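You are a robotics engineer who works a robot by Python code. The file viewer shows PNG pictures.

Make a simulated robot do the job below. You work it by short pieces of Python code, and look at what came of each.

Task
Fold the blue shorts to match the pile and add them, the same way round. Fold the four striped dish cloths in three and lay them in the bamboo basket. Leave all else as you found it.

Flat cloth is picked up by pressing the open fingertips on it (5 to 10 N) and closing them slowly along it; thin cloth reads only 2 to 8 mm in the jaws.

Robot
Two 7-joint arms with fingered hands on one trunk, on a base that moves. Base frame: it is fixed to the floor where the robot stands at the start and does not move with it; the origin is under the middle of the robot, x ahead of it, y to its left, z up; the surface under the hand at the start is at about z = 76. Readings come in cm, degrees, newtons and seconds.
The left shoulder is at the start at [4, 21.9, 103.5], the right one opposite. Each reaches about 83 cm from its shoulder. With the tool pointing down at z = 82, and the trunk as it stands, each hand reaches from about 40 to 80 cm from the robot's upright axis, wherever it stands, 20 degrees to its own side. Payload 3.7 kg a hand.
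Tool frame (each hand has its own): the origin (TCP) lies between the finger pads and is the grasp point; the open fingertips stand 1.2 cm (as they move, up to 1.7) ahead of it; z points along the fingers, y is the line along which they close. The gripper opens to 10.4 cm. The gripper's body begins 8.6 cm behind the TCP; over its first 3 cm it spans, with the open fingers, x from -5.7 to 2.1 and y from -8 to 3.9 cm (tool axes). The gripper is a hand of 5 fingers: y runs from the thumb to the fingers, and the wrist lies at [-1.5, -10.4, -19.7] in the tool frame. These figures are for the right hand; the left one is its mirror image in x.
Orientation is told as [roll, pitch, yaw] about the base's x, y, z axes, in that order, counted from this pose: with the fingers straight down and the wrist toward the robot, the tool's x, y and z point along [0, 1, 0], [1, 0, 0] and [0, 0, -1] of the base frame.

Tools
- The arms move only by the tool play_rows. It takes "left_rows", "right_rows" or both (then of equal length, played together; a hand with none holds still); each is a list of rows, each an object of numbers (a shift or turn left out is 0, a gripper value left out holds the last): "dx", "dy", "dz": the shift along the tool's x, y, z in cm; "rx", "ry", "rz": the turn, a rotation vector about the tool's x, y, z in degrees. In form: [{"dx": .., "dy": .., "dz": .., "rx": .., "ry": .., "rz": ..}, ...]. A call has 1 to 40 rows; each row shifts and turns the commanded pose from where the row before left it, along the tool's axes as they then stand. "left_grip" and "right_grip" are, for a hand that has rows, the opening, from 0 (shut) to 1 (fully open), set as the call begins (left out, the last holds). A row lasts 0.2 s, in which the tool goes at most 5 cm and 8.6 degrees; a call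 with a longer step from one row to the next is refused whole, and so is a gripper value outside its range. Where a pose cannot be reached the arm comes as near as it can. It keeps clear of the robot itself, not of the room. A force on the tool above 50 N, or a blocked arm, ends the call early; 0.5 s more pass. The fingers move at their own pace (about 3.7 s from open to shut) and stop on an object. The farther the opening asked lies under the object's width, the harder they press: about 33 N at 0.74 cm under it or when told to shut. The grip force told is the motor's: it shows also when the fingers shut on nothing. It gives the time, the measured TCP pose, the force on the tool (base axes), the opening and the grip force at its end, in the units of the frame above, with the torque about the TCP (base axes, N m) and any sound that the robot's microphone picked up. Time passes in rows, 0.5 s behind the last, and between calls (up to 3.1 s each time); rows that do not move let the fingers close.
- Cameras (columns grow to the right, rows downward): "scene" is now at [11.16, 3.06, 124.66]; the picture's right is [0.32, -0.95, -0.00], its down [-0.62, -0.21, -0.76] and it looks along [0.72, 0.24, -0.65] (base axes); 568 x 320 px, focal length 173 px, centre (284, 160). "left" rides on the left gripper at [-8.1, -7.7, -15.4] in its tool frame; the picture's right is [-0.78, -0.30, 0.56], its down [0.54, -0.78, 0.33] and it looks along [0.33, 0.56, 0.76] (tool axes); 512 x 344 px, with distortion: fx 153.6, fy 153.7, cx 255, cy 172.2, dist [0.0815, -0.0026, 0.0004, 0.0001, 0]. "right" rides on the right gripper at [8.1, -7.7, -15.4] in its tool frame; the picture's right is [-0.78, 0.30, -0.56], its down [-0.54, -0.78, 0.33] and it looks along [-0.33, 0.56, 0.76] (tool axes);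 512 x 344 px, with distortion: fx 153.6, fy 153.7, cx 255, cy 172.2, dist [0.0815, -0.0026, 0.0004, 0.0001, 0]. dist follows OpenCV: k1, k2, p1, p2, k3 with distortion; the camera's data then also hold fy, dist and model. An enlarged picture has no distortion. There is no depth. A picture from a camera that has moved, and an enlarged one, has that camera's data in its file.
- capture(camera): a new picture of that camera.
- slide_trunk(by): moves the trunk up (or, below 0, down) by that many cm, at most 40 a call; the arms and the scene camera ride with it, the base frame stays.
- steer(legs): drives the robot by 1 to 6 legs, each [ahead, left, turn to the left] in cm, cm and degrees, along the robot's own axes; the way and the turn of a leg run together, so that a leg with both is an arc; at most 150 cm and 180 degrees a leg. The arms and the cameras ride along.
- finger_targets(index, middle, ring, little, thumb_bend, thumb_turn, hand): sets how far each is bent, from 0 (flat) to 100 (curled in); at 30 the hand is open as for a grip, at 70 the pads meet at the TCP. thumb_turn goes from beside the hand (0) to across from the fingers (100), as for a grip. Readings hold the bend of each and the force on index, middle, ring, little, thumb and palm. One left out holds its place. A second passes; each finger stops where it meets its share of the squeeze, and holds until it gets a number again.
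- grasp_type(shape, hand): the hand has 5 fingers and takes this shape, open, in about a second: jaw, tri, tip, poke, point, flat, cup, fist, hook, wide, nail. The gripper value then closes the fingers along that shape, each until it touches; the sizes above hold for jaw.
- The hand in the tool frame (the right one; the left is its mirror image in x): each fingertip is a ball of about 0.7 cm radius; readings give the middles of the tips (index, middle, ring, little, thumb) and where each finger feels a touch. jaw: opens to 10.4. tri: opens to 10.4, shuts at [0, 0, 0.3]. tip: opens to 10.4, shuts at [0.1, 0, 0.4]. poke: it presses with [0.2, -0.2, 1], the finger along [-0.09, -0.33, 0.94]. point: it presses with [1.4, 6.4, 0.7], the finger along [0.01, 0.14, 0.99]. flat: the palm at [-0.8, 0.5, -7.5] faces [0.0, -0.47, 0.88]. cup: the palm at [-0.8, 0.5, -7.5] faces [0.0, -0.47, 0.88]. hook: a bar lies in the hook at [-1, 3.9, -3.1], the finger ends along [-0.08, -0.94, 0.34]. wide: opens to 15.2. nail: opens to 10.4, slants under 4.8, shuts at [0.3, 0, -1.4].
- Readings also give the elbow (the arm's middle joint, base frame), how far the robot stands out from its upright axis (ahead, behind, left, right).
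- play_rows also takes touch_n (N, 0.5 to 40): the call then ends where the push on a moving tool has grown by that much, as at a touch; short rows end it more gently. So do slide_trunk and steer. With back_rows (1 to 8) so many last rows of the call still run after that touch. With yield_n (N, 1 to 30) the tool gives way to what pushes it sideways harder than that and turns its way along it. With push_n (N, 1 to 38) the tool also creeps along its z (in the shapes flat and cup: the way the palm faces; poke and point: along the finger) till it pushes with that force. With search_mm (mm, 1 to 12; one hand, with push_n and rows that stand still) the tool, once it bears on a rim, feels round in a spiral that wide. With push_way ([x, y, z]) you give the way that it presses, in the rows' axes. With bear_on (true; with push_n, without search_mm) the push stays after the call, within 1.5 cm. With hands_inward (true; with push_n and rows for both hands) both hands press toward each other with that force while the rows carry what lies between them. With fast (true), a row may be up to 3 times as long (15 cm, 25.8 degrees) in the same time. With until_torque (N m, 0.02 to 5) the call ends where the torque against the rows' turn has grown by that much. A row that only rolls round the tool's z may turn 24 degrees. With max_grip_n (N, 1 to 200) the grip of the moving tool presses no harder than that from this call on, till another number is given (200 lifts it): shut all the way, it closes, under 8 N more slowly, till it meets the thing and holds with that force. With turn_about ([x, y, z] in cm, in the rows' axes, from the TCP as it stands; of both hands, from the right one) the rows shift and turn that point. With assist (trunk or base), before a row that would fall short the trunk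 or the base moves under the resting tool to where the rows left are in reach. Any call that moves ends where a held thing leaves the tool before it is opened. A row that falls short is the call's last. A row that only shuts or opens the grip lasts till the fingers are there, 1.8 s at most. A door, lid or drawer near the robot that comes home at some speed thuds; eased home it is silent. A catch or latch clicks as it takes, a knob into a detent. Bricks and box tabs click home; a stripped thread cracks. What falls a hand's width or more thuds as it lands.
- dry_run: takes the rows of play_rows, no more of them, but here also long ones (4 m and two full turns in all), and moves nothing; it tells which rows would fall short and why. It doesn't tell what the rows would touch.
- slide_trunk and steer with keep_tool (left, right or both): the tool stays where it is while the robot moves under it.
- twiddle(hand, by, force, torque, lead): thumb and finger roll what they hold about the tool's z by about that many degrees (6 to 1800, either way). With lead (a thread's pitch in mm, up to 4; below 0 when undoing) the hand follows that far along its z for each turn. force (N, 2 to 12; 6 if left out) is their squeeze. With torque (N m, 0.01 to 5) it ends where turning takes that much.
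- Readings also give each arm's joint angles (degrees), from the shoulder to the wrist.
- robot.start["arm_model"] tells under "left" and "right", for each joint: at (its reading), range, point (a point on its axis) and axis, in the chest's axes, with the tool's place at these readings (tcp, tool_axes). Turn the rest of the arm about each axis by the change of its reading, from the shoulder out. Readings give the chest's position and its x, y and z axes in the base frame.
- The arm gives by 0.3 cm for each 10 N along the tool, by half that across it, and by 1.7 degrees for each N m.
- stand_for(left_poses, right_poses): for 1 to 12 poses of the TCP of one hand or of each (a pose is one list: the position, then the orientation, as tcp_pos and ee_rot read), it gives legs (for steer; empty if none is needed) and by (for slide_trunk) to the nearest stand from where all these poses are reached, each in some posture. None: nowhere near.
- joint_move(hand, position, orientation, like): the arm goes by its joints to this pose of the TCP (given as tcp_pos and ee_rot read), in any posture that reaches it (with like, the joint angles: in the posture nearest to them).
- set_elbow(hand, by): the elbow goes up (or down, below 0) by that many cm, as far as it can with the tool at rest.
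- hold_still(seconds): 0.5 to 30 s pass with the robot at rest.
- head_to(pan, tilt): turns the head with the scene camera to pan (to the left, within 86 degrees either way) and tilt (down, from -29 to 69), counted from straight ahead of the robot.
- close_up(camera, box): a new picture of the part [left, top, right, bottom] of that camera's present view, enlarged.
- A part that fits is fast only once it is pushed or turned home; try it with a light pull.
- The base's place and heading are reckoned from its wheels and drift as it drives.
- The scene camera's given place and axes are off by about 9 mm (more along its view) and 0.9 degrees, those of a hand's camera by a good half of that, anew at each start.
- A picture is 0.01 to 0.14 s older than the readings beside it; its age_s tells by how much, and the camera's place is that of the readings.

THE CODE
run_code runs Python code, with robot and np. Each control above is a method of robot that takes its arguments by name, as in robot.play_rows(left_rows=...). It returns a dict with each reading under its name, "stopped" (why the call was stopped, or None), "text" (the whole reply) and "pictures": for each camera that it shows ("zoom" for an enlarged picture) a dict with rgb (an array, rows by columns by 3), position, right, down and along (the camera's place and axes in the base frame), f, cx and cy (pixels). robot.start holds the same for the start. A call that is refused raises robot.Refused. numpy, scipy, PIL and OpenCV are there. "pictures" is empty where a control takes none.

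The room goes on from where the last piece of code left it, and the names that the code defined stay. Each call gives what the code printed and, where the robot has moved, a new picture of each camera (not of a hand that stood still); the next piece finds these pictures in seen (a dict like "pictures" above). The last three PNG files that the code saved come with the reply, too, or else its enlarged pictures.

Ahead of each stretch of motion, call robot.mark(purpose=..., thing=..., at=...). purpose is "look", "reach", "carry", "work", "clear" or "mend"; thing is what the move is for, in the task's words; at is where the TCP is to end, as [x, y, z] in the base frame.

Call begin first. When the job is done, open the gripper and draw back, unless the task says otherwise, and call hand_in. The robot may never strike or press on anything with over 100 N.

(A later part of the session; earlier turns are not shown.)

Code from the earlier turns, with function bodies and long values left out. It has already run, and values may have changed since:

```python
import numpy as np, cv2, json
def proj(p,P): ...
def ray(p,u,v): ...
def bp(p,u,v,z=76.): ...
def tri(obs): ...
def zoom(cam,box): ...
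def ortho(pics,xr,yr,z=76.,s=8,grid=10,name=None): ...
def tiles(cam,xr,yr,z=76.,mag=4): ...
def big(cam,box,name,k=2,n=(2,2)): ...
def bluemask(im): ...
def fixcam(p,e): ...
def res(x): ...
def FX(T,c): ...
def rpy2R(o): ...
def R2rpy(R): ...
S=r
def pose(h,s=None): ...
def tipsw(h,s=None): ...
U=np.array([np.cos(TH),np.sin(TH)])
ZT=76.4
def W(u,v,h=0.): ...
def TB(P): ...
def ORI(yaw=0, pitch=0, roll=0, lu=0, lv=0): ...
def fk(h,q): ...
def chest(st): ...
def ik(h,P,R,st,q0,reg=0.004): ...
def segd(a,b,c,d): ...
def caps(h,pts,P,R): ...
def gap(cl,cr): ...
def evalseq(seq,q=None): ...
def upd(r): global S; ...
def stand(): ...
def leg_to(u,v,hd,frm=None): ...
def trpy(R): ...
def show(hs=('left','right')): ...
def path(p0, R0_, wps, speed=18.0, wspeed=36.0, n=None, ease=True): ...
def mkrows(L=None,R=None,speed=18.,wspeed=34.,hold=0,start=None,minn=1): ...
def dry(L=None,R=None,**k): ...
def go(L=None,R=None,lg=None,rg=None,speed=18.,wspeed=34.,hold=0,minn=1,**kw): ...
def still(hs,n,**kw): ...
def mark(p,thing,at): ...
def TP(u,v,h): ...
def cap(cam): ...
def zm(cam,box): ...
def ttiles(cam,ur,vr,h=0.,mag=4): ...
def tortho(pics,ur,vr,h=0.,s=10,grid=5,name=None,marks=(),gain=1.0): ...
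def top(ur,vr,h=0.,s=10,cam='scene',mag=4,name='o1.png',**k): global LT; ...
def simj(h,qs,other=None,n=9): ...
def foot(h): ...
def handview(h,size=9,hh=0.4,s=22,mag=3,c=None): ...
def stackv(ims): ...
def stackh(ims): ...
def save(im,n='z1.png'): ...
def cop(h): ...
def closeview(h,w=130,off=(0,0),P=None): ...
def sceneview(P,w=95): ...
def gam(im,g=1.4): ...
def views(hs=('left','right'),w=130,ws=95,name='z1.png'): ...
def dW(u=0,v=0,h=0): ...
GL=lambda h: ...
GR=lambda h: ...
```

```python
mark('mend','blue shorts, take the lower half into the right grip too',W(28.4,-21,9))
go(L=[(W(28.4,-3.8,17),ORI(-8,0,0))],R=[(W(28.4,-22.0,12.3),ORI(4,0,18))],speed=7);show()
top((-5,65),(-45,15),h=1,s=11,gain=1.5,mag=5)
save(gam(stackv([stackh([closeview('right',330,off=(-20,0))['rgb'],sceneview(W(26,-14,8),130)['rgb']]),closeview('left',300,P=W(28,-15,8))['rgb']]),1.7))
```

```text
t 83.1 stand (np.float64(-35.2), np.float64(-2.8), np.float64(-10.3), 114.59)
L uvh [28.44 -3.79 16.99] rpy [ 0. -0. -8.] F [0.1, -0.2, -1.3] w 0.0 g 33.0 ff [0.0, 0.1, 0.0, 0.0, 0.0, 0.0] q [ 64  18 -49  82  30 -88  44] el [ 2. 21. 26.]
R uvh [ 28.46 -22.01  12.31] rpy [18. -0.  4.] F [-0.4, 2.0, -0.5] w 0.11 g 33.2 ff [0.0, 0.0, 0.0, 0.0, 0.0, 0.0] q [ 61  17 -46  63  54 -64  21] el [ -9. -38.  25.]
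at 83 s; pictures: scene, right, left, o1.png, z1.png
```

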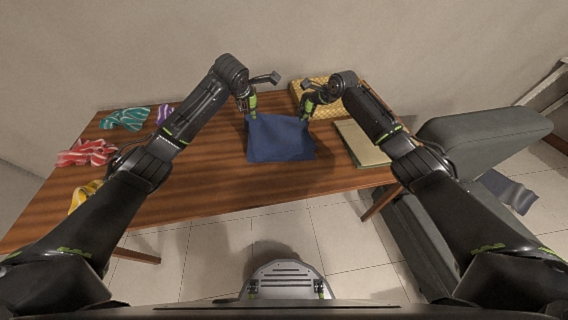

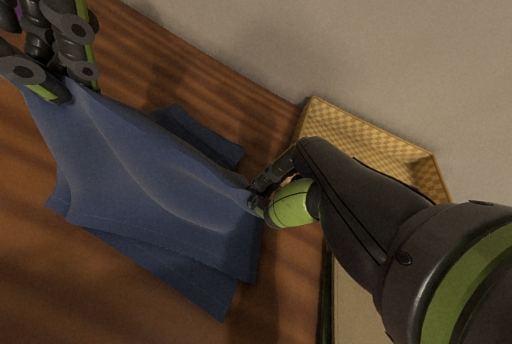

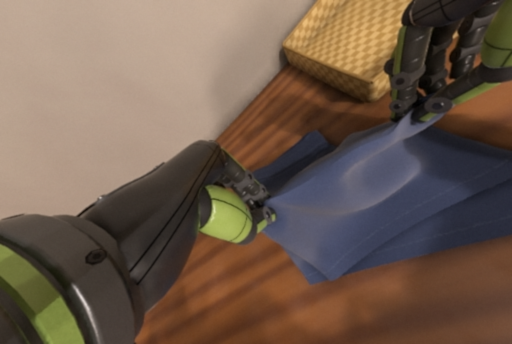

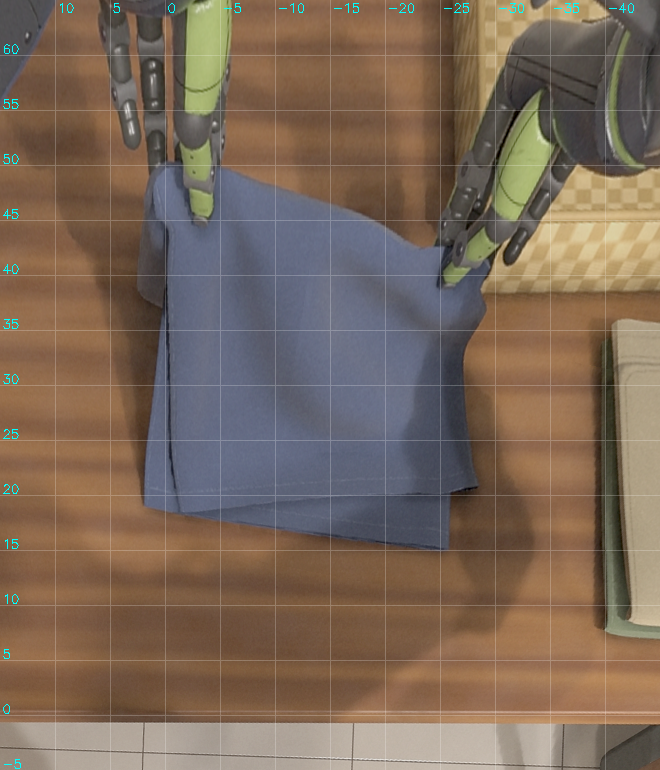

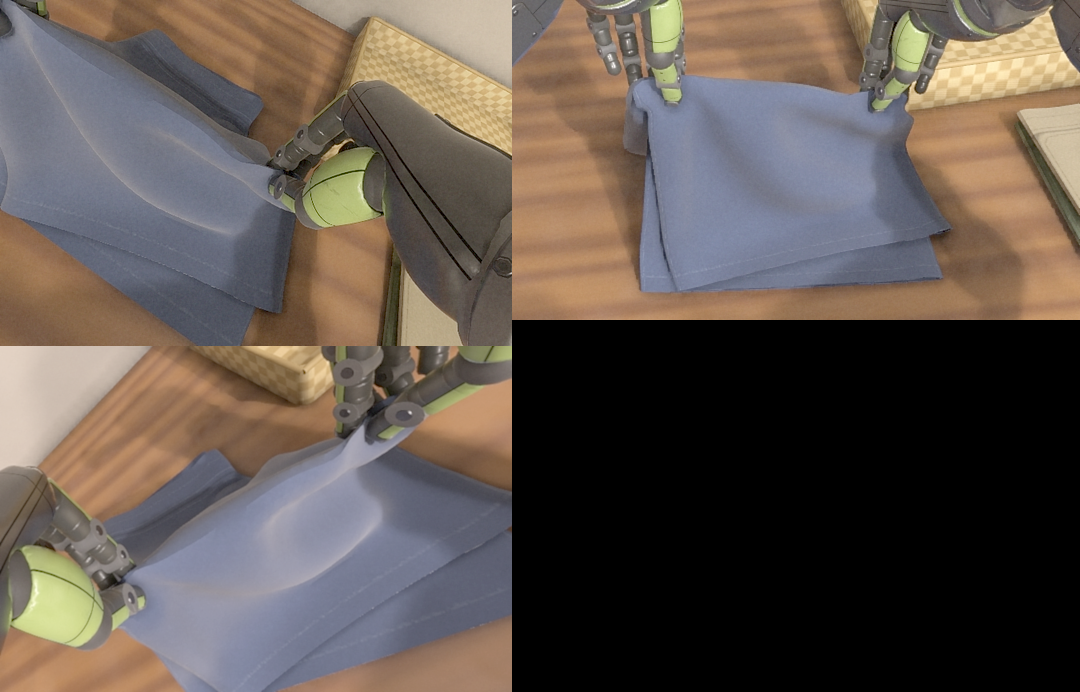

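```python
mark('mend','blue shorts, take the lower half into the right grip too',W(28.4,-23,10))
still(('right',),5,right_grip=0.6)
go(R=[(W(28.4,-23.2,12),ORI(4,0,52))],speed=7);show()
save(gam(stackv([stackh([closeview('right',220,off=(-20,10))['rgb'],sceneview(W(26,-14,8),130)['rgb']]),closeview('left',300,P=W(28,-15,8))['rgb']]),1.7))
```

```text
t 86.4 stand (np.float64(-35.2), np.float64(-2.8), np.float64(-10.4), 114.58)
L uvh [28.44 -3.81 17.  ] rpy [ 0. -0. -8.] F [0.1, -0.1, -1.1] w 0.0 g 33.2 ff [0.0, 0.0, 0.0, 0.0, 0.0, 0.1] q [ 64  18 -49  82  30 -88  44] el [ 2. 21. 26.]
R uvh [ 28.42 -23.23  12.01] rpy [52.  0.  4.] F [-0.2, 4.5, -0.5] w 6.13 g 0.0 ff [0.0, 0.0, 0.0, 0.1, 0.0, 0.1] q [ 56  15 -27  44  83 -62  -1] el [-10. -37.  22.]
at 86 s; pictures: scene, right, z1.png
```

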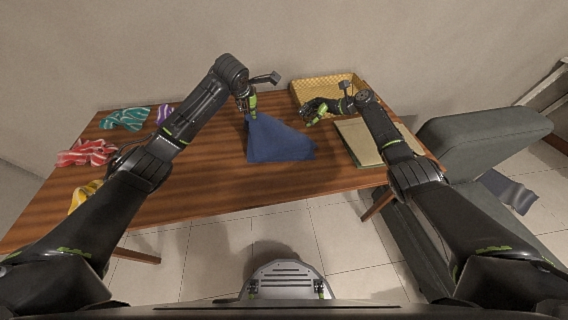

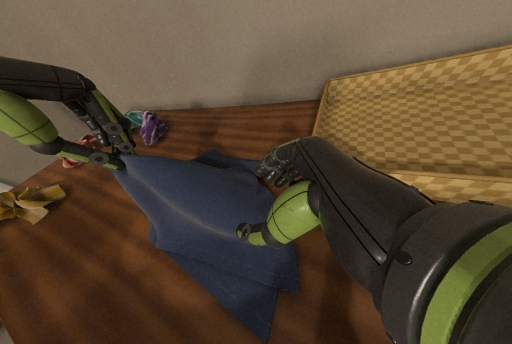

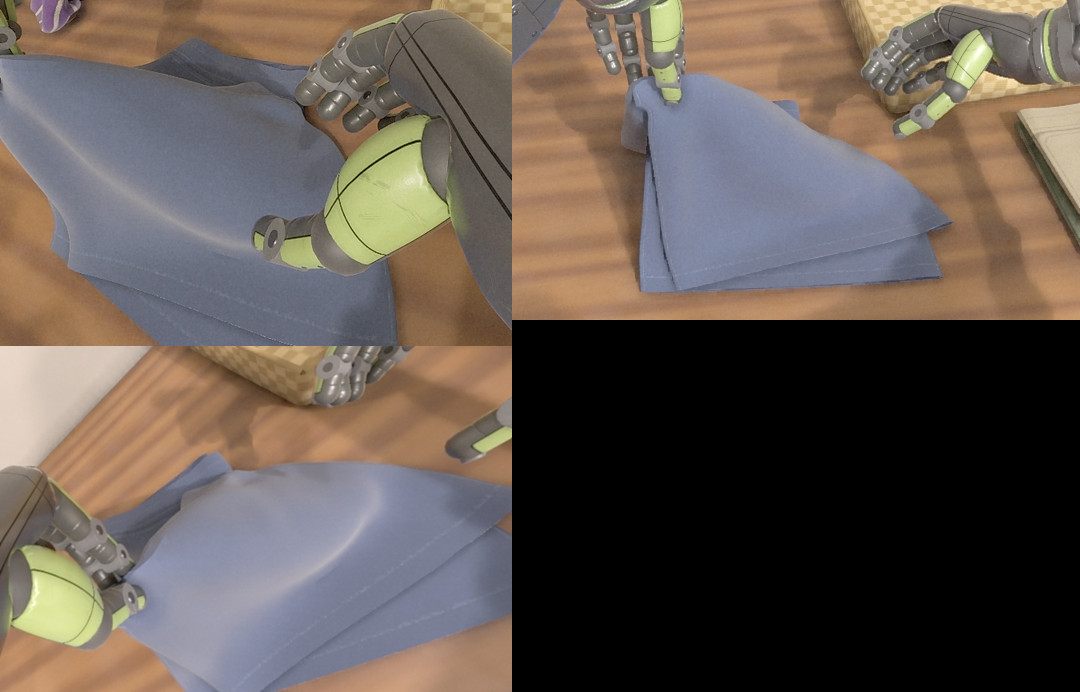

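```python
mark('look','blue shorts, outer edge of both halves',W(33,-35,14))
tg=(W(33,-35,14),ORI(48,-12,14))
dry(R=[tg]);go(R=[tg],speed=10);show()
a=top((10,55),(-35,10),h=2,s=14,gain=1.6,mag=6,name=None);b=top((10,55),(-35,10),h=2,s=14,gain=1.6,mag=3,cam='right',name=None);save(stackh([a,b]),'o1.png')
z=closeview('right',120,P=W(30,-23,2));save(gam(cv2.resize(z['rgb'],None,fx=2,fy=2,interpolation=cv2.INTER_CUBIC),1.7))
```

```text
10 rows: right hand would fall short: row 4, 5, 6, 7, 8, 9, 10 (row 4: the arm is stretched; short by 1.6 cm and 7.0 degrees; no clear posture reaches the last pose from here; it does with the base 20.0 cm ahead and 0.0 to the left; with assist the robot looks for a place from which the rows are in reach)
right fingertips at the last pose, as now bent (base frame): [[78.4, -24.3, 91.0], [79.8, -25.2, 90.6], [81.2, -26.1, 90.6], [82.8, -27.1, 91.4], [74.6, -30.8, 89.4]]
right off target by 9.3 cm 41 deg
t 87.9 stand (np.float64(-35.2), np.float64(-2.8), np.float64(-10.4), 114.58)
L uvh [28.35 -3.84 17.  ] rpy [ 0. -0. -8.] F [0.4, -0.1, -1.1] w 0.0 g 33.4 ff [0.0, 0.0, 0.1, 0.0, 0.0, 0.1] q [ 64  18 -49  82  30 -89  44] el [ 2. 21. 26.]
R uvh [ 29.75 -26.39  12.52] rpy [43. -6. 15.] F [-0.5, 3.8, -0.5] w 6.13 g 0.0 ff [0.0, 0.0, 0.0, 0.1, 0.0, 0.1] q [ 73   9 -25  10  86 -68 -33] el [ -6. -35.  31.]
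at 88 s; pictures: scene, right, o1.png, z1.png
```

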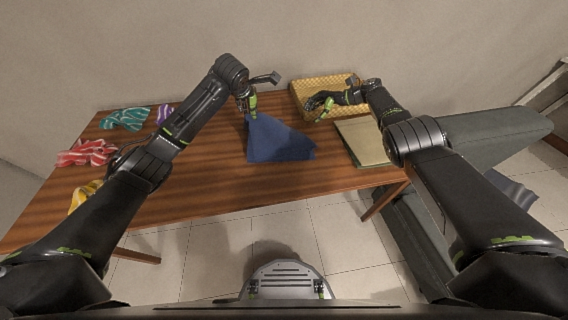

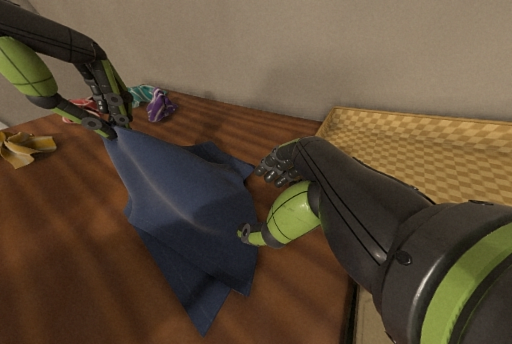

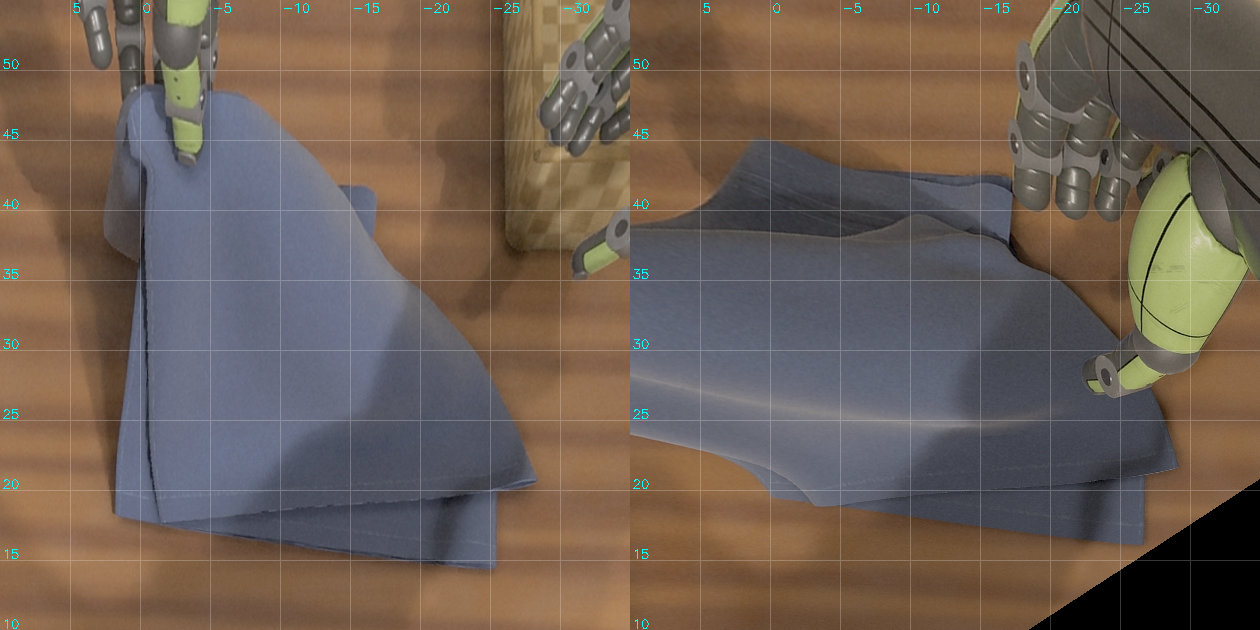

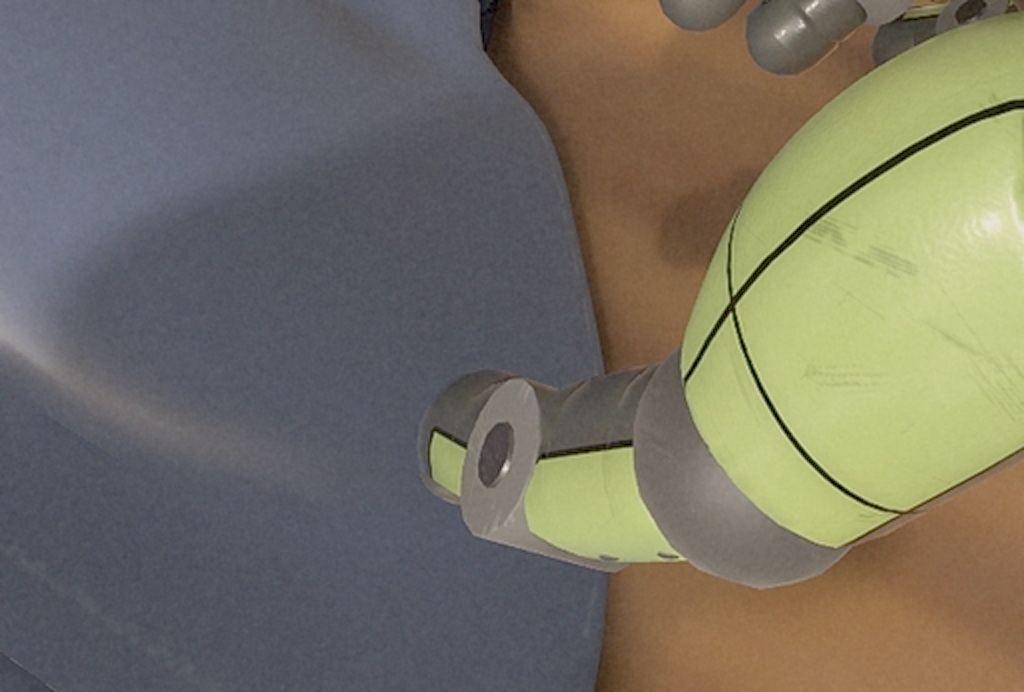

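```python
def ok(L=None,R=None,**k):
    rows=mkrows(L,R,**k);n=len(next(iter(rows.values())))
    if n>40:
        rows=mkrows(L,R,speed=24,wspeed=42);rows={a:b[:40] for a,b in rows.items()}
    t=robot.dry_run(**rows)['text'];good='every row is in reach' in t
    if not good: print('DRY:',t.split('\n')[0][:500])
    return good
def mv(L=None,R=None,**k):
    if not ok(L,R,**{a:b for a,b in k.items() if a in('speed','wspeed')}): raise RuntimeError('not in reach; nothing moved')
    return go(L,R,**k)
mark('mend','blue shorts, lay down to take them by the waist',W(20,-3,4))
mv(L=[(W(23.5,-3.3,11),ORI(-10)),(W(20.3,-2.8,4),ORI(-12))],R=[(W(27,-26.5,13),ORI(15,0,22)),(W(25,-27,14),ORI(20))],speed=10,rg=0.45)
still(('left',),5,left_grip=0.45)
mv(L=[(W(20.3,-2,9),ORI(-14)),(W(21,8,16),ORI(-30))])
r=upd(robot.steer(legs=[leg_to(-26,-6,-3)]));show()
top((0,60),(-40,25),h=1,s=13,gain=1.6,mag=5);
```

```text
t 96.0 stand (np.float64(-25.4), np.float64(-5.9), np.float64(-3.6), 114.65)
L uvh [28.88 11.44 16.02] rpy [ -0.  -0. -23.] F [0.1, -0.5, 0.7] w 4.65 g 0.0 ff [0.0, 0.0, 0.0, 0.0, 0.1, 0.1] q [ 51  46 -42 106  53 -79  23] el [ 0. 36. 25.]
R uvh [ 36.75 -22.81  14.05] rpy [-0. -0. 27.] F [-0.2, 0.2, -0.2] w 4.62 g 0.0 ff [0.1, 0.0, 0.1, 0.0, 0.1, 0.0] q [ 62  25 -49  75  54 -71   5] el [  3. -42.  26.]
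at 96 s; pictures: scene, right, left, o1.png
```

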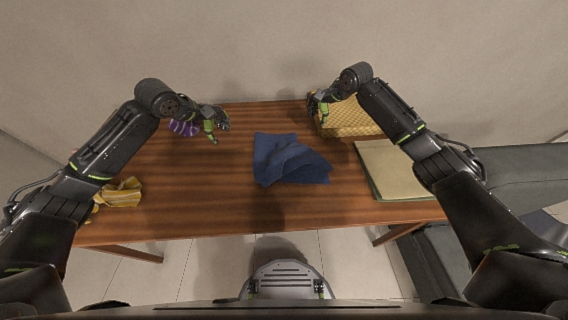

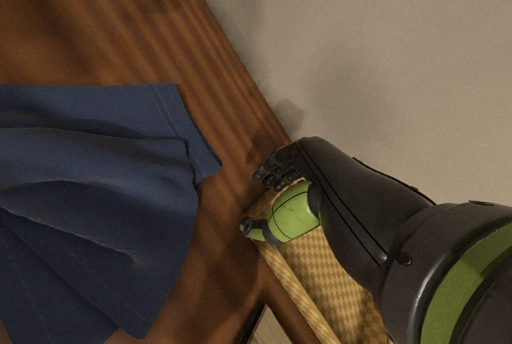

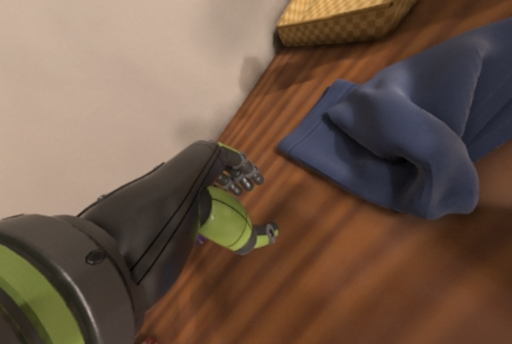

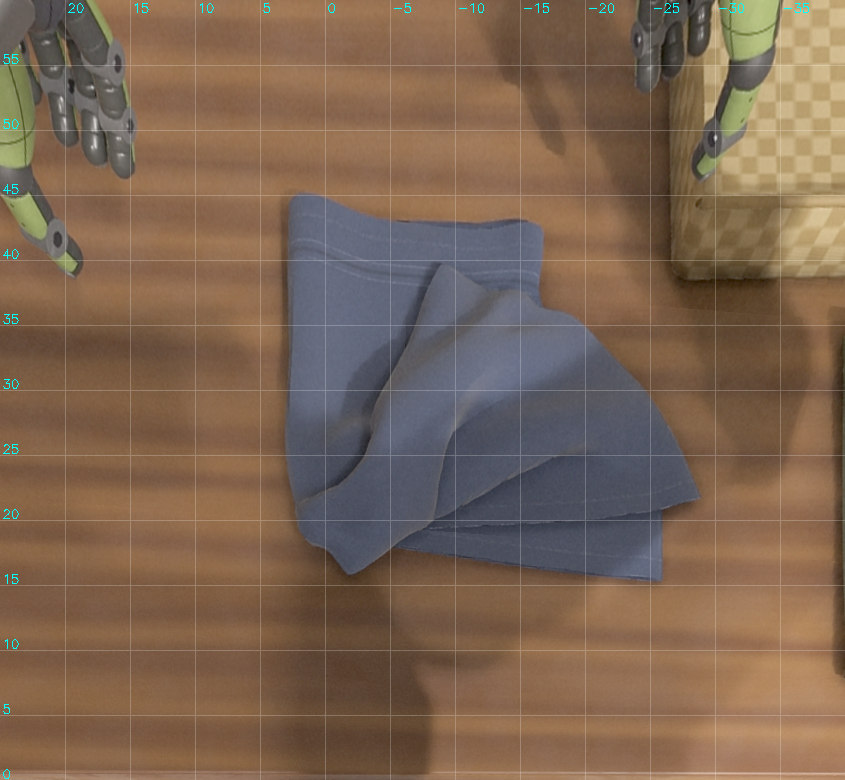

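```python
GL=lambda h:(W(42,0.6,h),ORI(-28,-1,-2));GR=lambda h:(W(41.4,-14.1,h),ORI(28,-1,1))
evalseq([(stand(),GL(1.5),GR(1.5))])
mark('reach','blue shorts, waist corners',GR(1.3)[0])
mv(L=[GL(7),GL(2.4)],R=[GR(7),GR(2.4)],speed=14)
go(L=[GL(0.9)],R=[GR(0.9)],speed=3,touch_n=2.5)
still(('left','right'),4,push_n=6);show();print(cop('left'),cop('right'))
save(stackv([handview('left'),handview('right')]))
```

```text
(np.float64(-25.4), np.float64(-5.9), np.float64(-3.6), 114.65)  l e=0.0/0 q=[ 57  14 -50  50  49 -52   0] el=[ 7 20 23] r e=0.0/0 q=[ 61   5 -53  39  51 -49  -7] el=[  5 -31  24] gap 2.2
STOPPED: stopped in row 3 (right hand): the force on the tool changed by as much as was asked; the commanded pose now lies on the row's line, as far along as the tool got
left off target by 0.7 cm 0 deg
right off target by 0.9 cm 0 deg
t 101.7 stand (np.float64(-25.4), np.float64(-6.0), np.float64(-3.6), 114.62)
L uvh [42.03  0.5   1.52] rpy [ -2.  -1. -28.] F [0.1, 0.4, 6.3] w 4.68 g 0.1 ff [0.0, 0.0, 0.0, 0.0, 0.0, 0.0] q [ 56  14 -49  51  48 -53   0] el [ 7. 20. 22.]
R uvh [ 41.45 -14.11   1.65] rpy [ 1. -1. 28.] F [-0.8, -0.4, 4.2] w 4.73 g 0.0 ff [0.0, 0.1, 0.0, 0.0, 0.1, 0.0] q [ 60   4 -51  41  50 -50  -7] el [  5. -31.  24.]
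[-0.3 -4.2] [-1.2 -2.3]
at 102 s; pictures: scene, right, left, z1.png
```

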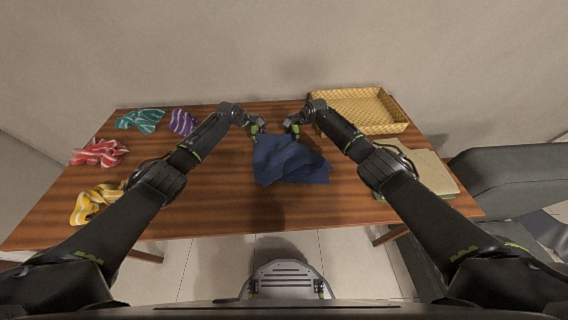

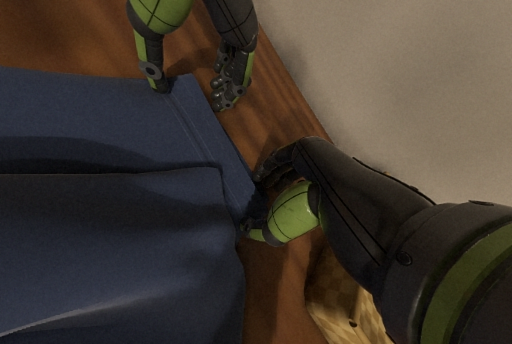

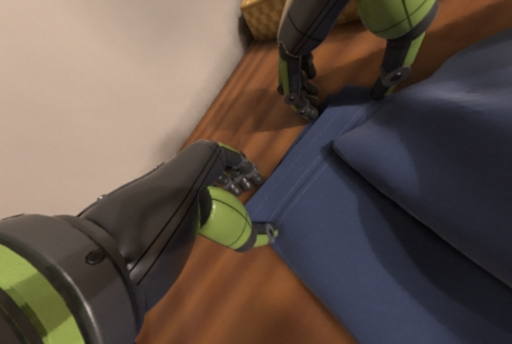

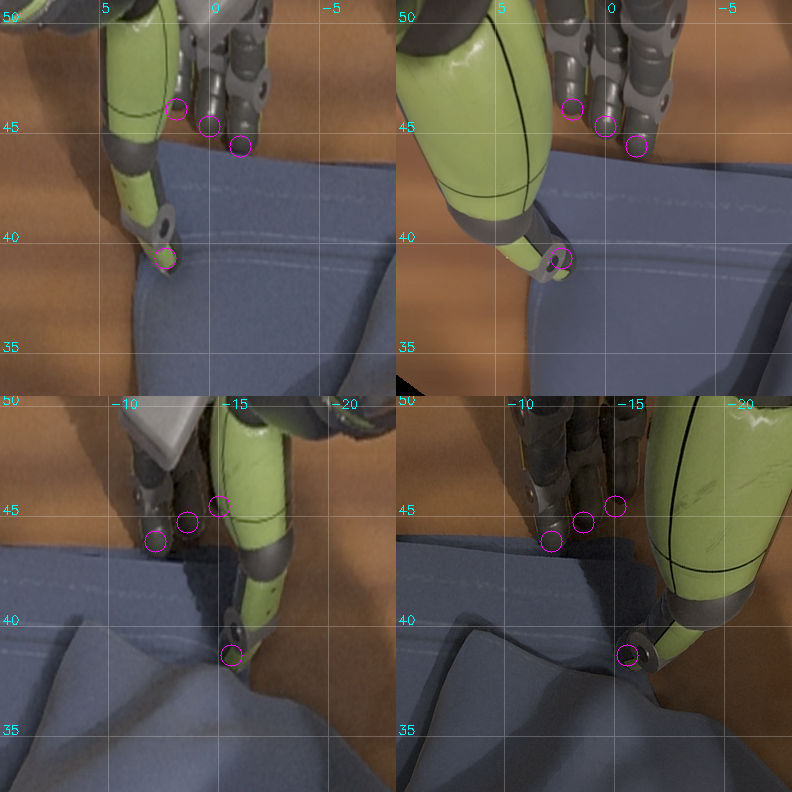

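```python
mark('work','blue shorts, pinch the waist corners',pose('right')[0])
go(L=[(pose('left')[0]+dW(h=-0.2),ORI(-28,3,-2))],R=[(pose('right')[0]+dW(h=-0.2),ORI(28,2.5,1))],push_n=7,hold=3,minn=2);show();print(cop('left'),cop('right'))
def pinch(hs,shift,push=7,n=None,**kw):
    # close under push while the hand slides along its y by shift (cm; negative = toward the thumb)
    w=max(S[h+'_grip_width'] for h in hs);m=max(3,int(round(w/2.8/0.2)));a={}
    for h in hs:
        sh=shift[h] if isinstance(shift,dict) else shift
        a[h+'_rows']=[{'dy':sh/m}]*m+[{'dx':0.}]*3;a[h+'_grip']=0
    return upd(robot.play_rows(push_n=push,**a,**kw))
pinch(('left','right'),-1.5);show()
views(w=170,ws=95)
```

```text
t 103.2 stand (np.float64(-25.4), np.float64(-6.0), np.float64(-3.6), 114.62)
L uvh [42.05  0.5   1.24] rpy [ -2.   3. -28.] F [0.4, 0.5, 7.0] w 4.68 g 0.1 ff [0.0, 1.5, 0.0, 0.0, 0.0, 0.0] q [ 59  11 -49  45  49 -55  -2] el [ 8. 18. 23.]
R uvh [ 41.49 -14.03   1.53] rpy [ 1.  2. 28.] F [-1.2, -0.7, 6.7] w 4.73 g 0.1 ff [0.0, 0.1, 0.1, 0.0, 0.1, 0.0] q [ 63   1 -51  34  50 -52  -9] el [  6. -29.  25.]
[ 0.7 -1.8] [-0.5  1.6]
t 105.9 stand (np.float64(-25.4), np.float64(-6.0), np.float64(-3.6), 114.62)
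L uvh [40.69  1.03  1.32] rpy [ -2.   3. -28.] F [1.2, -2.1, 6.2] w 0.0 g 33.1 ff [0.0, 0.0, 0.0, 0.0, 0.0, 0.0] q [ 57  15 -49  53  48 -57   1] el [ 7. 20. 22.]
R uvh [ 40.14 -14.51   1.51] rpy [ 1.  2. 28.] F [0.2, 2.7, 7.7] w 0.11 g 32.8 ff [0.0, 0.0, 0.1, 0.1, 0.0, 0.0] q [ 60   6 -52  44  49 -54  -4] el [  5. -32.  24.]
at 106 s; pictures: scene, right, left, z1.png
```

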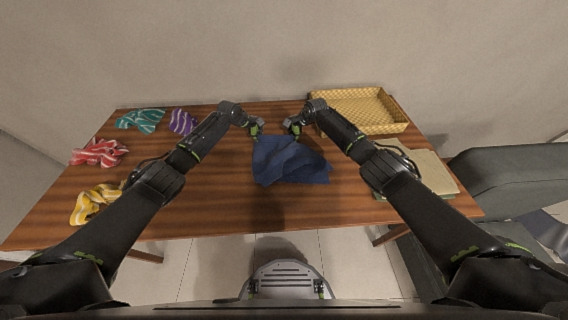

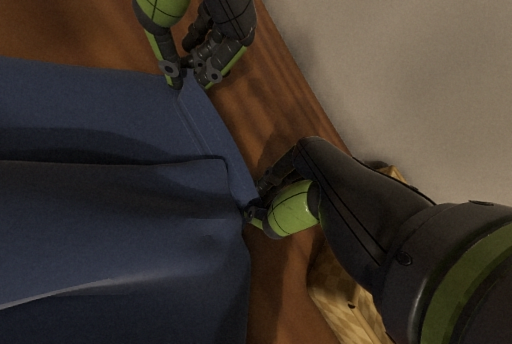

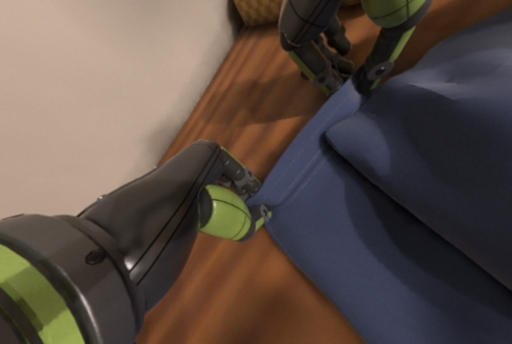

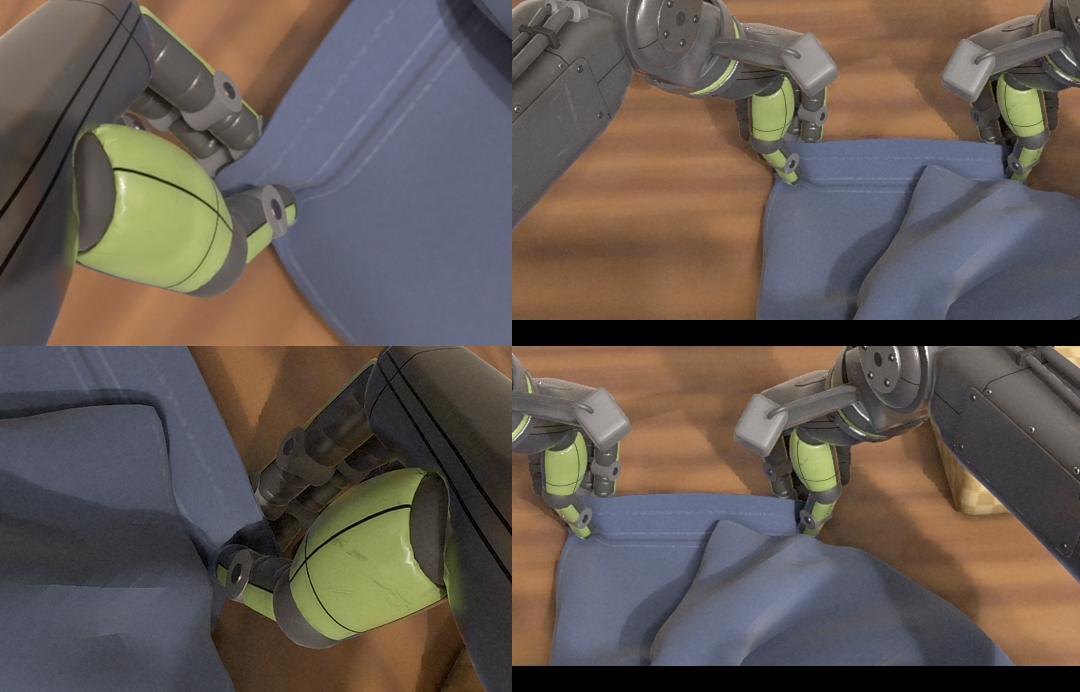

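```python
mark('mend','blue shorts, lift by the waist to lay flat again',W(20,-14.5,45))
mv(L=[(W(40.5,1,6),ORI(-26,0,-2)),(W(38,0.9,16),ORI(-24,-4,-2))],R=[(W(40.2,-14.5,6),ORI(26,0,1)),(W(38,-14.5,16),ORI(24,-4,1))],speed=10);show()
save(gam(stackv([stackh([closeview('right',220)['rgb'],sceneview(W(32,-12,8),130)['rgb']]),stackh([closeview('left',110,P=pose('right')[0])['rgb'],sceneview(pose('right')[0],60)['rgb']])]),1.7))
```

```text
left off target by 0.5 cm 1 deg
right off target by 0.6 cm 0 deg
t 108.2 stand (np.float64(-25.4), np.float64(-6.0), np.float64(-3.6), 114.64)
L uvh [37.97  1.09 15.52] rpy [ -2.  -3. -24.] F [0.3, -3.0, -0.3] w 0.0 g 33.3 ff [0.0, 0.0, 0.0, 0.1, 0.1, 0.0] q [ 59  24 -45  82  43 -74  19] el [ 7. 25. 24.]
R uvh [ 37.92 -14.56  15.39] rpy [ 1. -4. 24.] F [-0.6, 3.2, -0.9] w 0.0 g 32.9 ff [0.0, 0.1, 0.0, 0.0, 0.1, 0.0] q [ 63  15 -48  74  44 -71  14] el [  5. -37.  25.]
at 108 s; pictures: scene, right, left, z1.png
```

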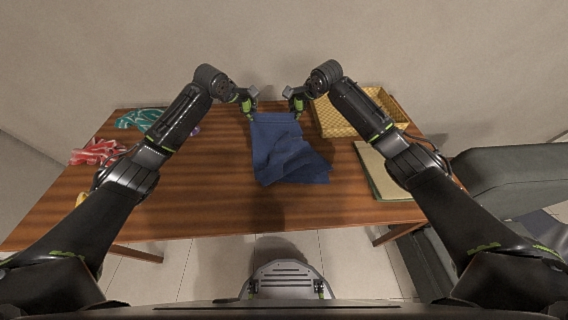

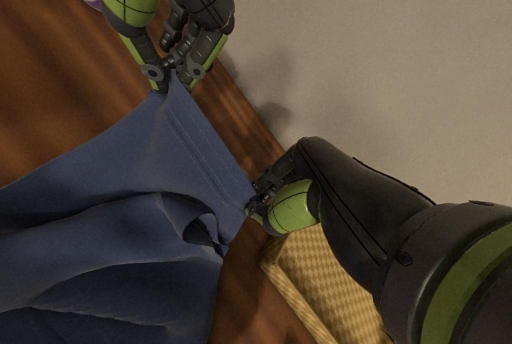

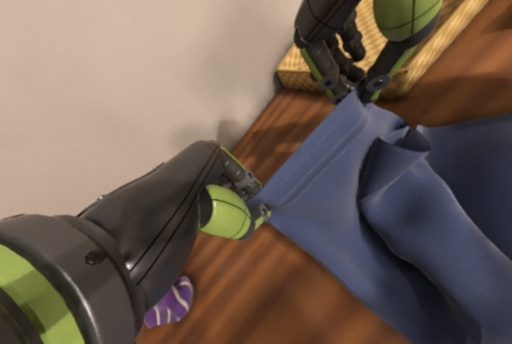

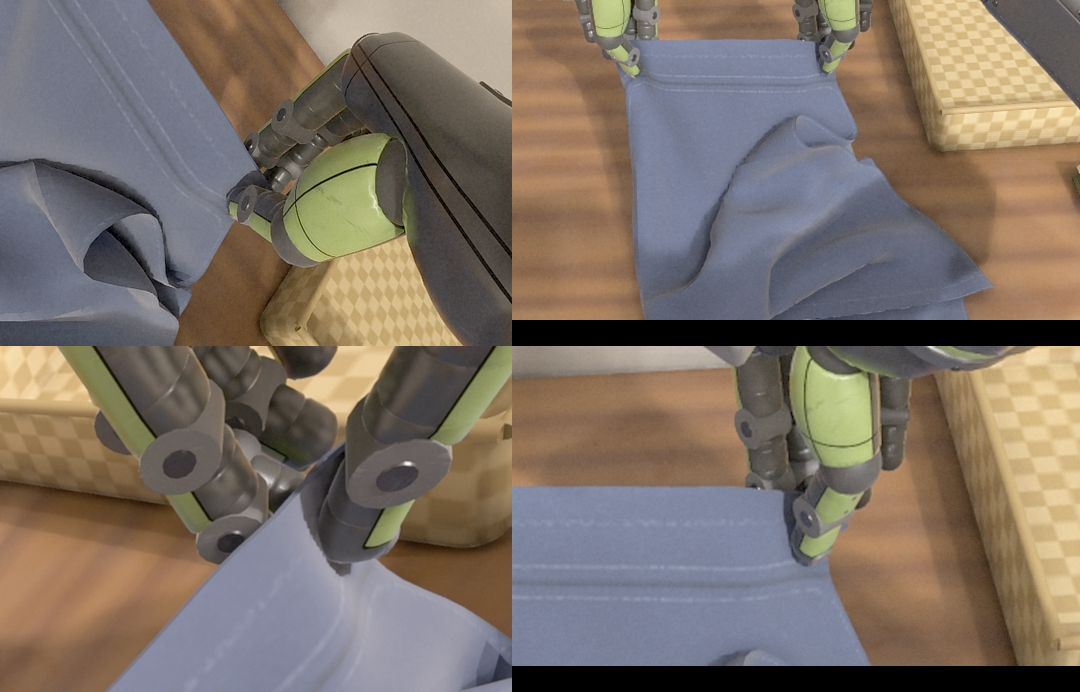

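```python
Lw=[(W(31,0.8,32),ORI(-24,-22,-2)),(W(24,0.8,50),ORI(-24,-48,-2))];Rw=[(W(31,-14.4,32),ORI(24,-22,1)),(W(24,-14.4,50),ORI(24,-48,1))]
evalseq([(stand(),a,b) for a,b in zip(Lw,Rw)])
mv(L=Lw,R=Rw,speed=14);show()
def sceneimg(box,n=(2,2),g=1.5):
    # undistorted enlarged mosaic of a scene-camera box
    p=cap('scene');l,t,r_,b=box;k=1100/max(r_-l,(b-t)*1.1);Wd,Hd=int((r_-l)*k),int((b-t)*k)
    uu,vv=np.meshgrid(l+(np.arange(Wd)+.5)/k,t+(np.arange(Hd)+.5)/k)
    P=p['position']+50*(((uu-p['cx'])/p['f'])[...,None]*p['right']+((vv-p['cy'])/p['f'])[...,None]*p['down']+p['along'])
    mag=min(6,max(2,k));tw,th=568/mag,320/mag;pics=[p]
    for cu in np.linspace(l+tw/2,max(r_-tw/2,l+tw/2),int(np.ceil((r_-l)/tw/0.97))):
        for cv in np.linspace(t+th/2,max(b-th/2,t+th/2),int(np.ceil((b-t)/th/0.97))):
            x=np.clip(cu-tw/2,0,568-tw);y=np.clip(cv-th/2,0,320-th);pics.append(zm('scene',[x,y,x+tw,y+th]))
    out=np.zeros((Hd,Wd,3),np.uint8);base=None
    for q in pics:
        uv=proj(q,P);okk=(uv[...,0]>=1)&(uv[...,0]<567)&(uv[...,1]>=1)&(uv[...,1]<319);uv=uv-0.5
        im=cv2.remap(q['rgb'],uv[...,0].astype(np.float32),uv[...,1].astype(np.float32),cv2.INTER_CUBIC,borderMode=cv2.BORDER_REPLICATE)
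        if base is None: base=im
        elif okk.sum()>50: im=np.clip(im*(base[okk].mean()/max(im[okk].mean(),1)),0,255).astype(np.uint8)
        out[okk]=im[okk]
    q=dict(p);q.update(rgb=out,f=p['f']*k,cx=(p['cx']-l)*k,cy=(p['cy']-t)*k);return q
q=sceneimg([205,20,385,200]);save(gam(q['rgb'],1.6))
```

```text
(np.float64(-25.4), np.float64(-6.0), np.float64(-3.6), 114.64)  l e=0.0/0 q=[ 63  31 -37 111  42 -82  32] el=[ 6 29 27] r e=0.0/0 q=[ 65  24 -40 105  42 -80  27] el=[  4 -41  27] gap 5.3
(np.float64(-25.4), np.float64(-6.0), np.float64(-3.6), 114.64)  l e=0.0/0 q=[ 75  33 -29 127  39 -85  41] el=[ 7 30 33] r e=0.0/0 q=[ 74  25 -30 122  38 -82  37] el=[  5 -43  32] gap 8.4
t 112.0 stand (np.float64(-25.4), np.float64(-6.0), np.float64(-3.6), 114.68)
L uvh [24.    0.94 50.02] rpy [ -2. -48. -24.] F [0.1, -1.0, -1.2] w 0.0 g 32.7 ff [0.0, 0.0, 0.1, 0.0, 0.0, 0.0] q [ 74  32 -28 128  39 -86  41] el [ 8. 30. 33.]
R uvh [ 24.04 -14.56  50.06] rpy [  1. -48.  24.] F [1.4, 2.3, -2.0] w 0.0 g 33.1 ff [0.0, 0.1, 0.0, 0.0, 0.0, 0.0] q [ 75  26 -30 123  38 -82  37] el [  5. -43.  32.]
at 113 s; pictures: scene, right, left, z1.png
```

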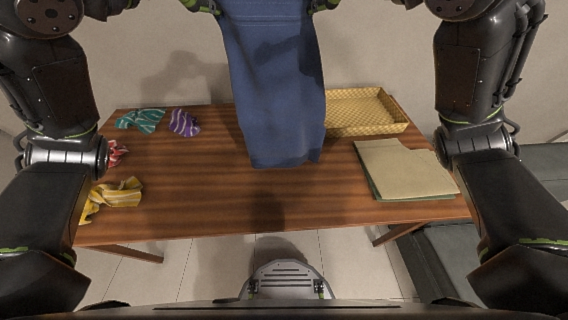

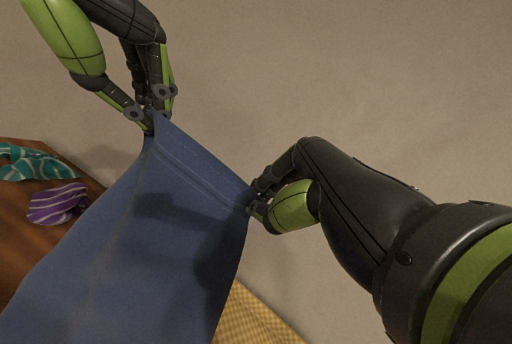

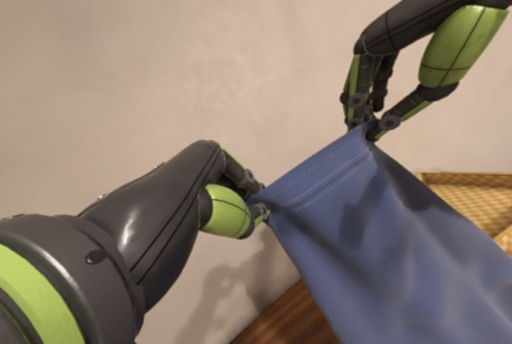

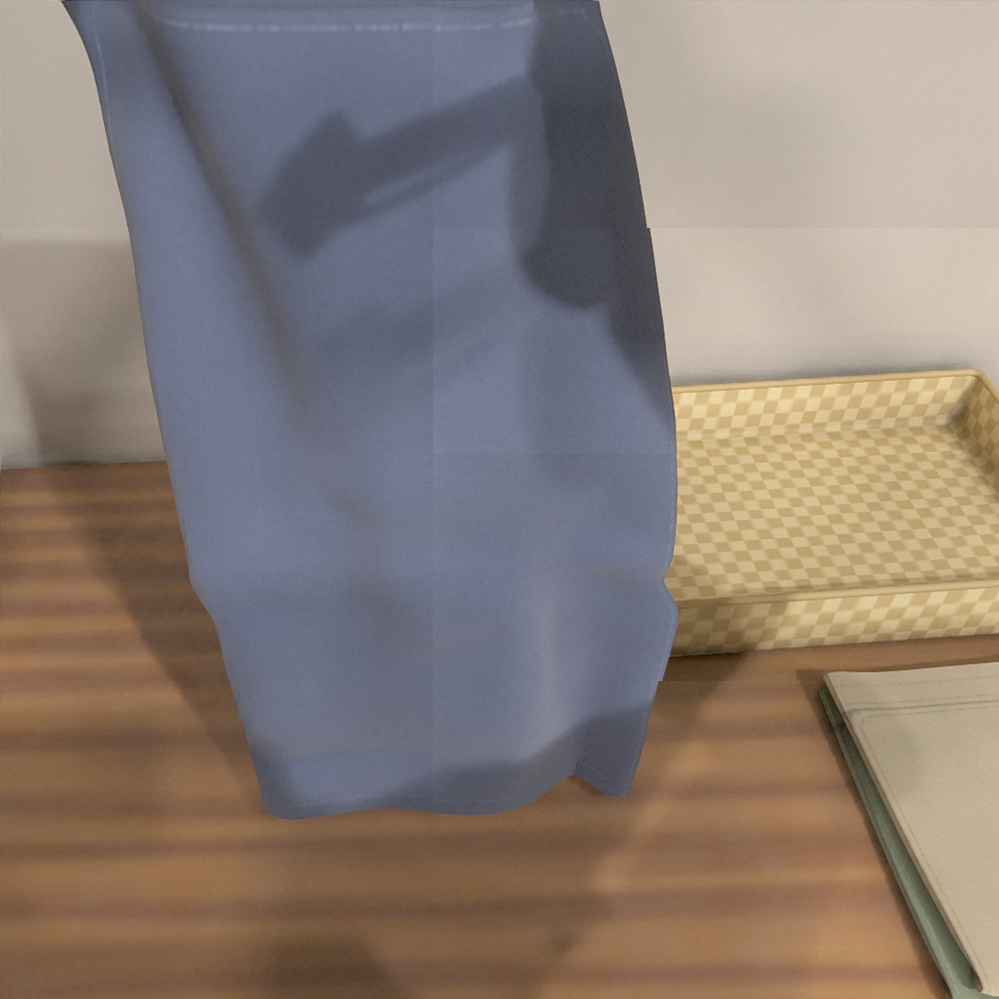

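```python
def hit_u(p,uu,vv,u0):
    d=ray(p,uu,vv);n=np.r_[U,0];t=(u0-TB(p['position'])[0])/(d@n);return TB(p['position']+t*d)
def hit_h(p,uu,vv,h): return TB(bp(p,uu,vv,ZT+h))
for px in ((268,815),(480,815),(575,775),(630,795),(192,580),(665,582)):
    print(px,[hit_u(q,*px,u0) for u0 in (23,25,27)])
print([hit_h(q,*px,3.5) for px in ((828,675),(985,985))])
vL,vR=-41.0,-56.4
def PAIR(u,h,pitch,yaw=22): return (W(u,vL,h),ORI(-yaw,pitch,-2)),(W(u,vR,h),ORI(yaw,pitch,1))
for stn in ((-33,-41,-8,114.7),(-31,-38,-12,114.7)):
    evalseq([(stn,*PAIR(*a)) for a in ((35.5,48.5,-45),(20,38,-30),(5.5,26,-15),(18,17,0),(30,7.5,18))])
```

```text
(268, 815) [array([23.  ,  2.08,  4.37]), array([25.  ,  2.59,  1.58]), array([27.  ,  3.09, -1.21])]
(480, 815) [array([ 23.  , -12.21,   2.79]), array([ 25.  , -12.47,  -0.09]), array([ 27.  , -12.73,  -2.97])]
(575, 775) [array([ 23.  , -18.4 ,   6.69]), array([ 25.  , -18.98,   4.02]), array([ 27.  , -19.57,   1.35])]
(630, 795) [array([ 23.  , -22.44,   4.03]), array([ 25.  , -23.24,   1.22]), array([ 27.  , -24.04,  -1.59])]
(192, 580) [array([23.  ,  2.73, 24.9 ]), array([25.  ,  3.27, 23.2 ]), array([27.  ,  3.8 , 21.49])]
(665, 582) [array([ 23.  , -21.47,  23.02]), array([ 25.  , -22.22,  21.22]), array([ 27.  , -22.97,  19.41])]
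[array([ 33.33, -39.62,   3.5 ]), array([  7.86, -41.  ,   3.5 ])]
(-33, -41, -8, 114.7)  l e=0.0/0 q=[ 79  21 -37  86  29 -64  29] el=[  5 -14  34] r e=0.0/0 q=[ 80  15 -33  73  48 -54   6] el=[ -3 -75  35] gap 7.1
(-33, -41, -8, 114.7)  l e=0.0/0 q=[ 71  29 -43 120  34 -91  48] el=[  3 -10  31] r e=0.0/0 q=[ 66  31 -34 112  48 -77  27] el=[ -8 -82  29] gap 5.6
(-33, -41, -8, 114.7)  l e=0.8/1 q=[  75   33  -65  141   43 -103   77] el=[ 3 -8 32] r e=0.0/0 q=[ 55  44 -39 140  52 -88  43] el=[-15 -87  26] gap 3.3
(-33, -41, -8, 114.7)  l e=0.0/0 q=[ 70  34 -68 110  48 -82  56] el=[ 2 -8 30] r e=0.0/0 q=[ 59  30 -51 103  51 -81  26] el=[-10 -81  25] gap 0.5
(-33, -41, -8, 114.7)  l e=0.0/0 q=[ 71  12 -67  50  59 -74  22] el=[  4 -19  29] r e=0.0/0 q=[ 73  -1 -54  28  54 -72  -7] el=[ -2 -66  30] gap -3.4
(-31, -38, -12, 114.7)  l e=0.0/0 q=[ 78  23 -38  93  26 -70  34] el=[  8 -12  34] r e=0.0/0 q=[ 80  15 -31  73  51 -55   3] el=[ -3 -73  34] gap 7.1
(-31, -38, -12, 114.7)  l e=0.0/0 q=[ 74  30 -46 125  33 -97  55] el=[ 7 -9 32] r e=0.0/0 q=[ 65  31 -33 113  52 -77  23] el=[-10 -81  28] gap 5.6
(-31, -38, -12, 114.7)  l e=1.4/2 q=[  86   29  -74  141   47 -106   90] el=[  8 -10  37] r e=0.0/0 q=[ 52  46 -36 140  56 -85  38] el=[-18 -86  25] gap 3.3
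(-31, -38, -12, 114.7)  l e=0.0/0 q=[ 77  36 -79 114  49 -81  68] el=[ 6 -6 33] r e=0.0/0 q=[ 58  30 -50 104  53 -81  22] el=[-11 -80  25] gap 0.5
(-31, -38, -12, 114.7)  l e=0.0/0 q=[ 74  19 -76  61  64 -73  33] el=[  8 -15  30] r e=0.0/0 q=[ 72   0 -55  33  55 -73  -8] el=[ -2 -65  30] gap -3.4
at 113 s; pictures: none, as the robot has not moved
```

```python
def PAIR(u,h,pitch,yaw=22):
    a,b=min(pitch,0),max(pitch,0)
    return (W(u,vL,h),ORI(-yaw,a,-2,lv=b)),(W(u,vR,h),ORI(yaw,a,1,lv=b))
for stn in ((-34,-43,-2,114.7),):
    evalseq([(stn,*PAIR(*a)) for a in ((35.5,49,-45),(20,38,-25),(5.5,27,-8),(18,17,0),(31,7.5,14))])
mark('carry','blue shorts',W(35,vR,49))
mv(L=[(W(35,0.9,53.5),ORI(-22,-48,-2))],R=[(W(35,-14.4,53.5),ORI(22,-48,1))],speed=12)
r=upd(robot.steer(legs=[leg_to(-34,-43,-2.5)]));show()
q=sceneimg([215,20,415,220]);save(gam(q['rgb'],1.6))
```

```text
(-34, -43, -2, 114.7)  l e=0.0/0 q=[ 82  15 -38  78  33 -58  24] el=[  2 -16  35] r e=0.0/0 q=[ 80  21 -32  76  45 -57  10] el=[ -1 -76  35] gap 7.1
(-34, -43, -2, 114.7)  l e=0.0/0 q=[ 75  24 -45 111  41 -88  43] el=[  0 -11  32] r e=0.0/0 q=[ 70  35 -36 112  51 -83  31] el=[ -6 -83  31] gap 4.9
(-34, -43, -2, 114.7)  l e=0.0/0 q=[  77   31  -61  134   53 -100   69] el=[-1 -8 33] r e=0.0/0 q=[ 65  47 -45 137  60 -93  51] el=[-10 -88  30] gap 2.1
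(-34, -43, -2, 114.7)  l e=0.0/0 q=[ 71  29 -69 103  49 -79  49] el=[-2 -9 30] r e=0.0/0 q=[ 62  38 -56 106  53 -79  33] el=[ -8 -84  27] gap 0.5
(-34, -43, -2, 114.7)  l e=0.0/0 q=[ 72   5 -63  38  62 -66  11] el=[  1 -22  30] r e=0.0/0 q=[ 70  10 -55  39  61 -69  -2] el=[ -1 -70  29] gap 0.5
t 117.0 stand (np.float64(-34.7), np.float64(-43.0), np.float64(-2.2), 114.69)
L uvh [ 26.15 -34.71  53.59] rpy [ -2. -48. -21.] F [0.0, -0.7, -0.8] w 0.0 g 33.3 ff [0.0, 0.0, 0.0, 0.0, 0.0, 0.0] q [ 80  27 -31 102  38 -73  29] el [-0. -9. 35.]
R uvh [ 26.54 -50.05  53.52] rpy [  1. -48.  23.] F [1.7, 0.7, -2.3] w 0.0 g 33.3 ff [0.0, 0.0, 0.0, 0.0, 0.1, 0.1] q [ 82  18 -34  96  37 -70  27] el [ -1. -75.  36.]
at 118 s; pictures: scene, right, left, z1.png
```

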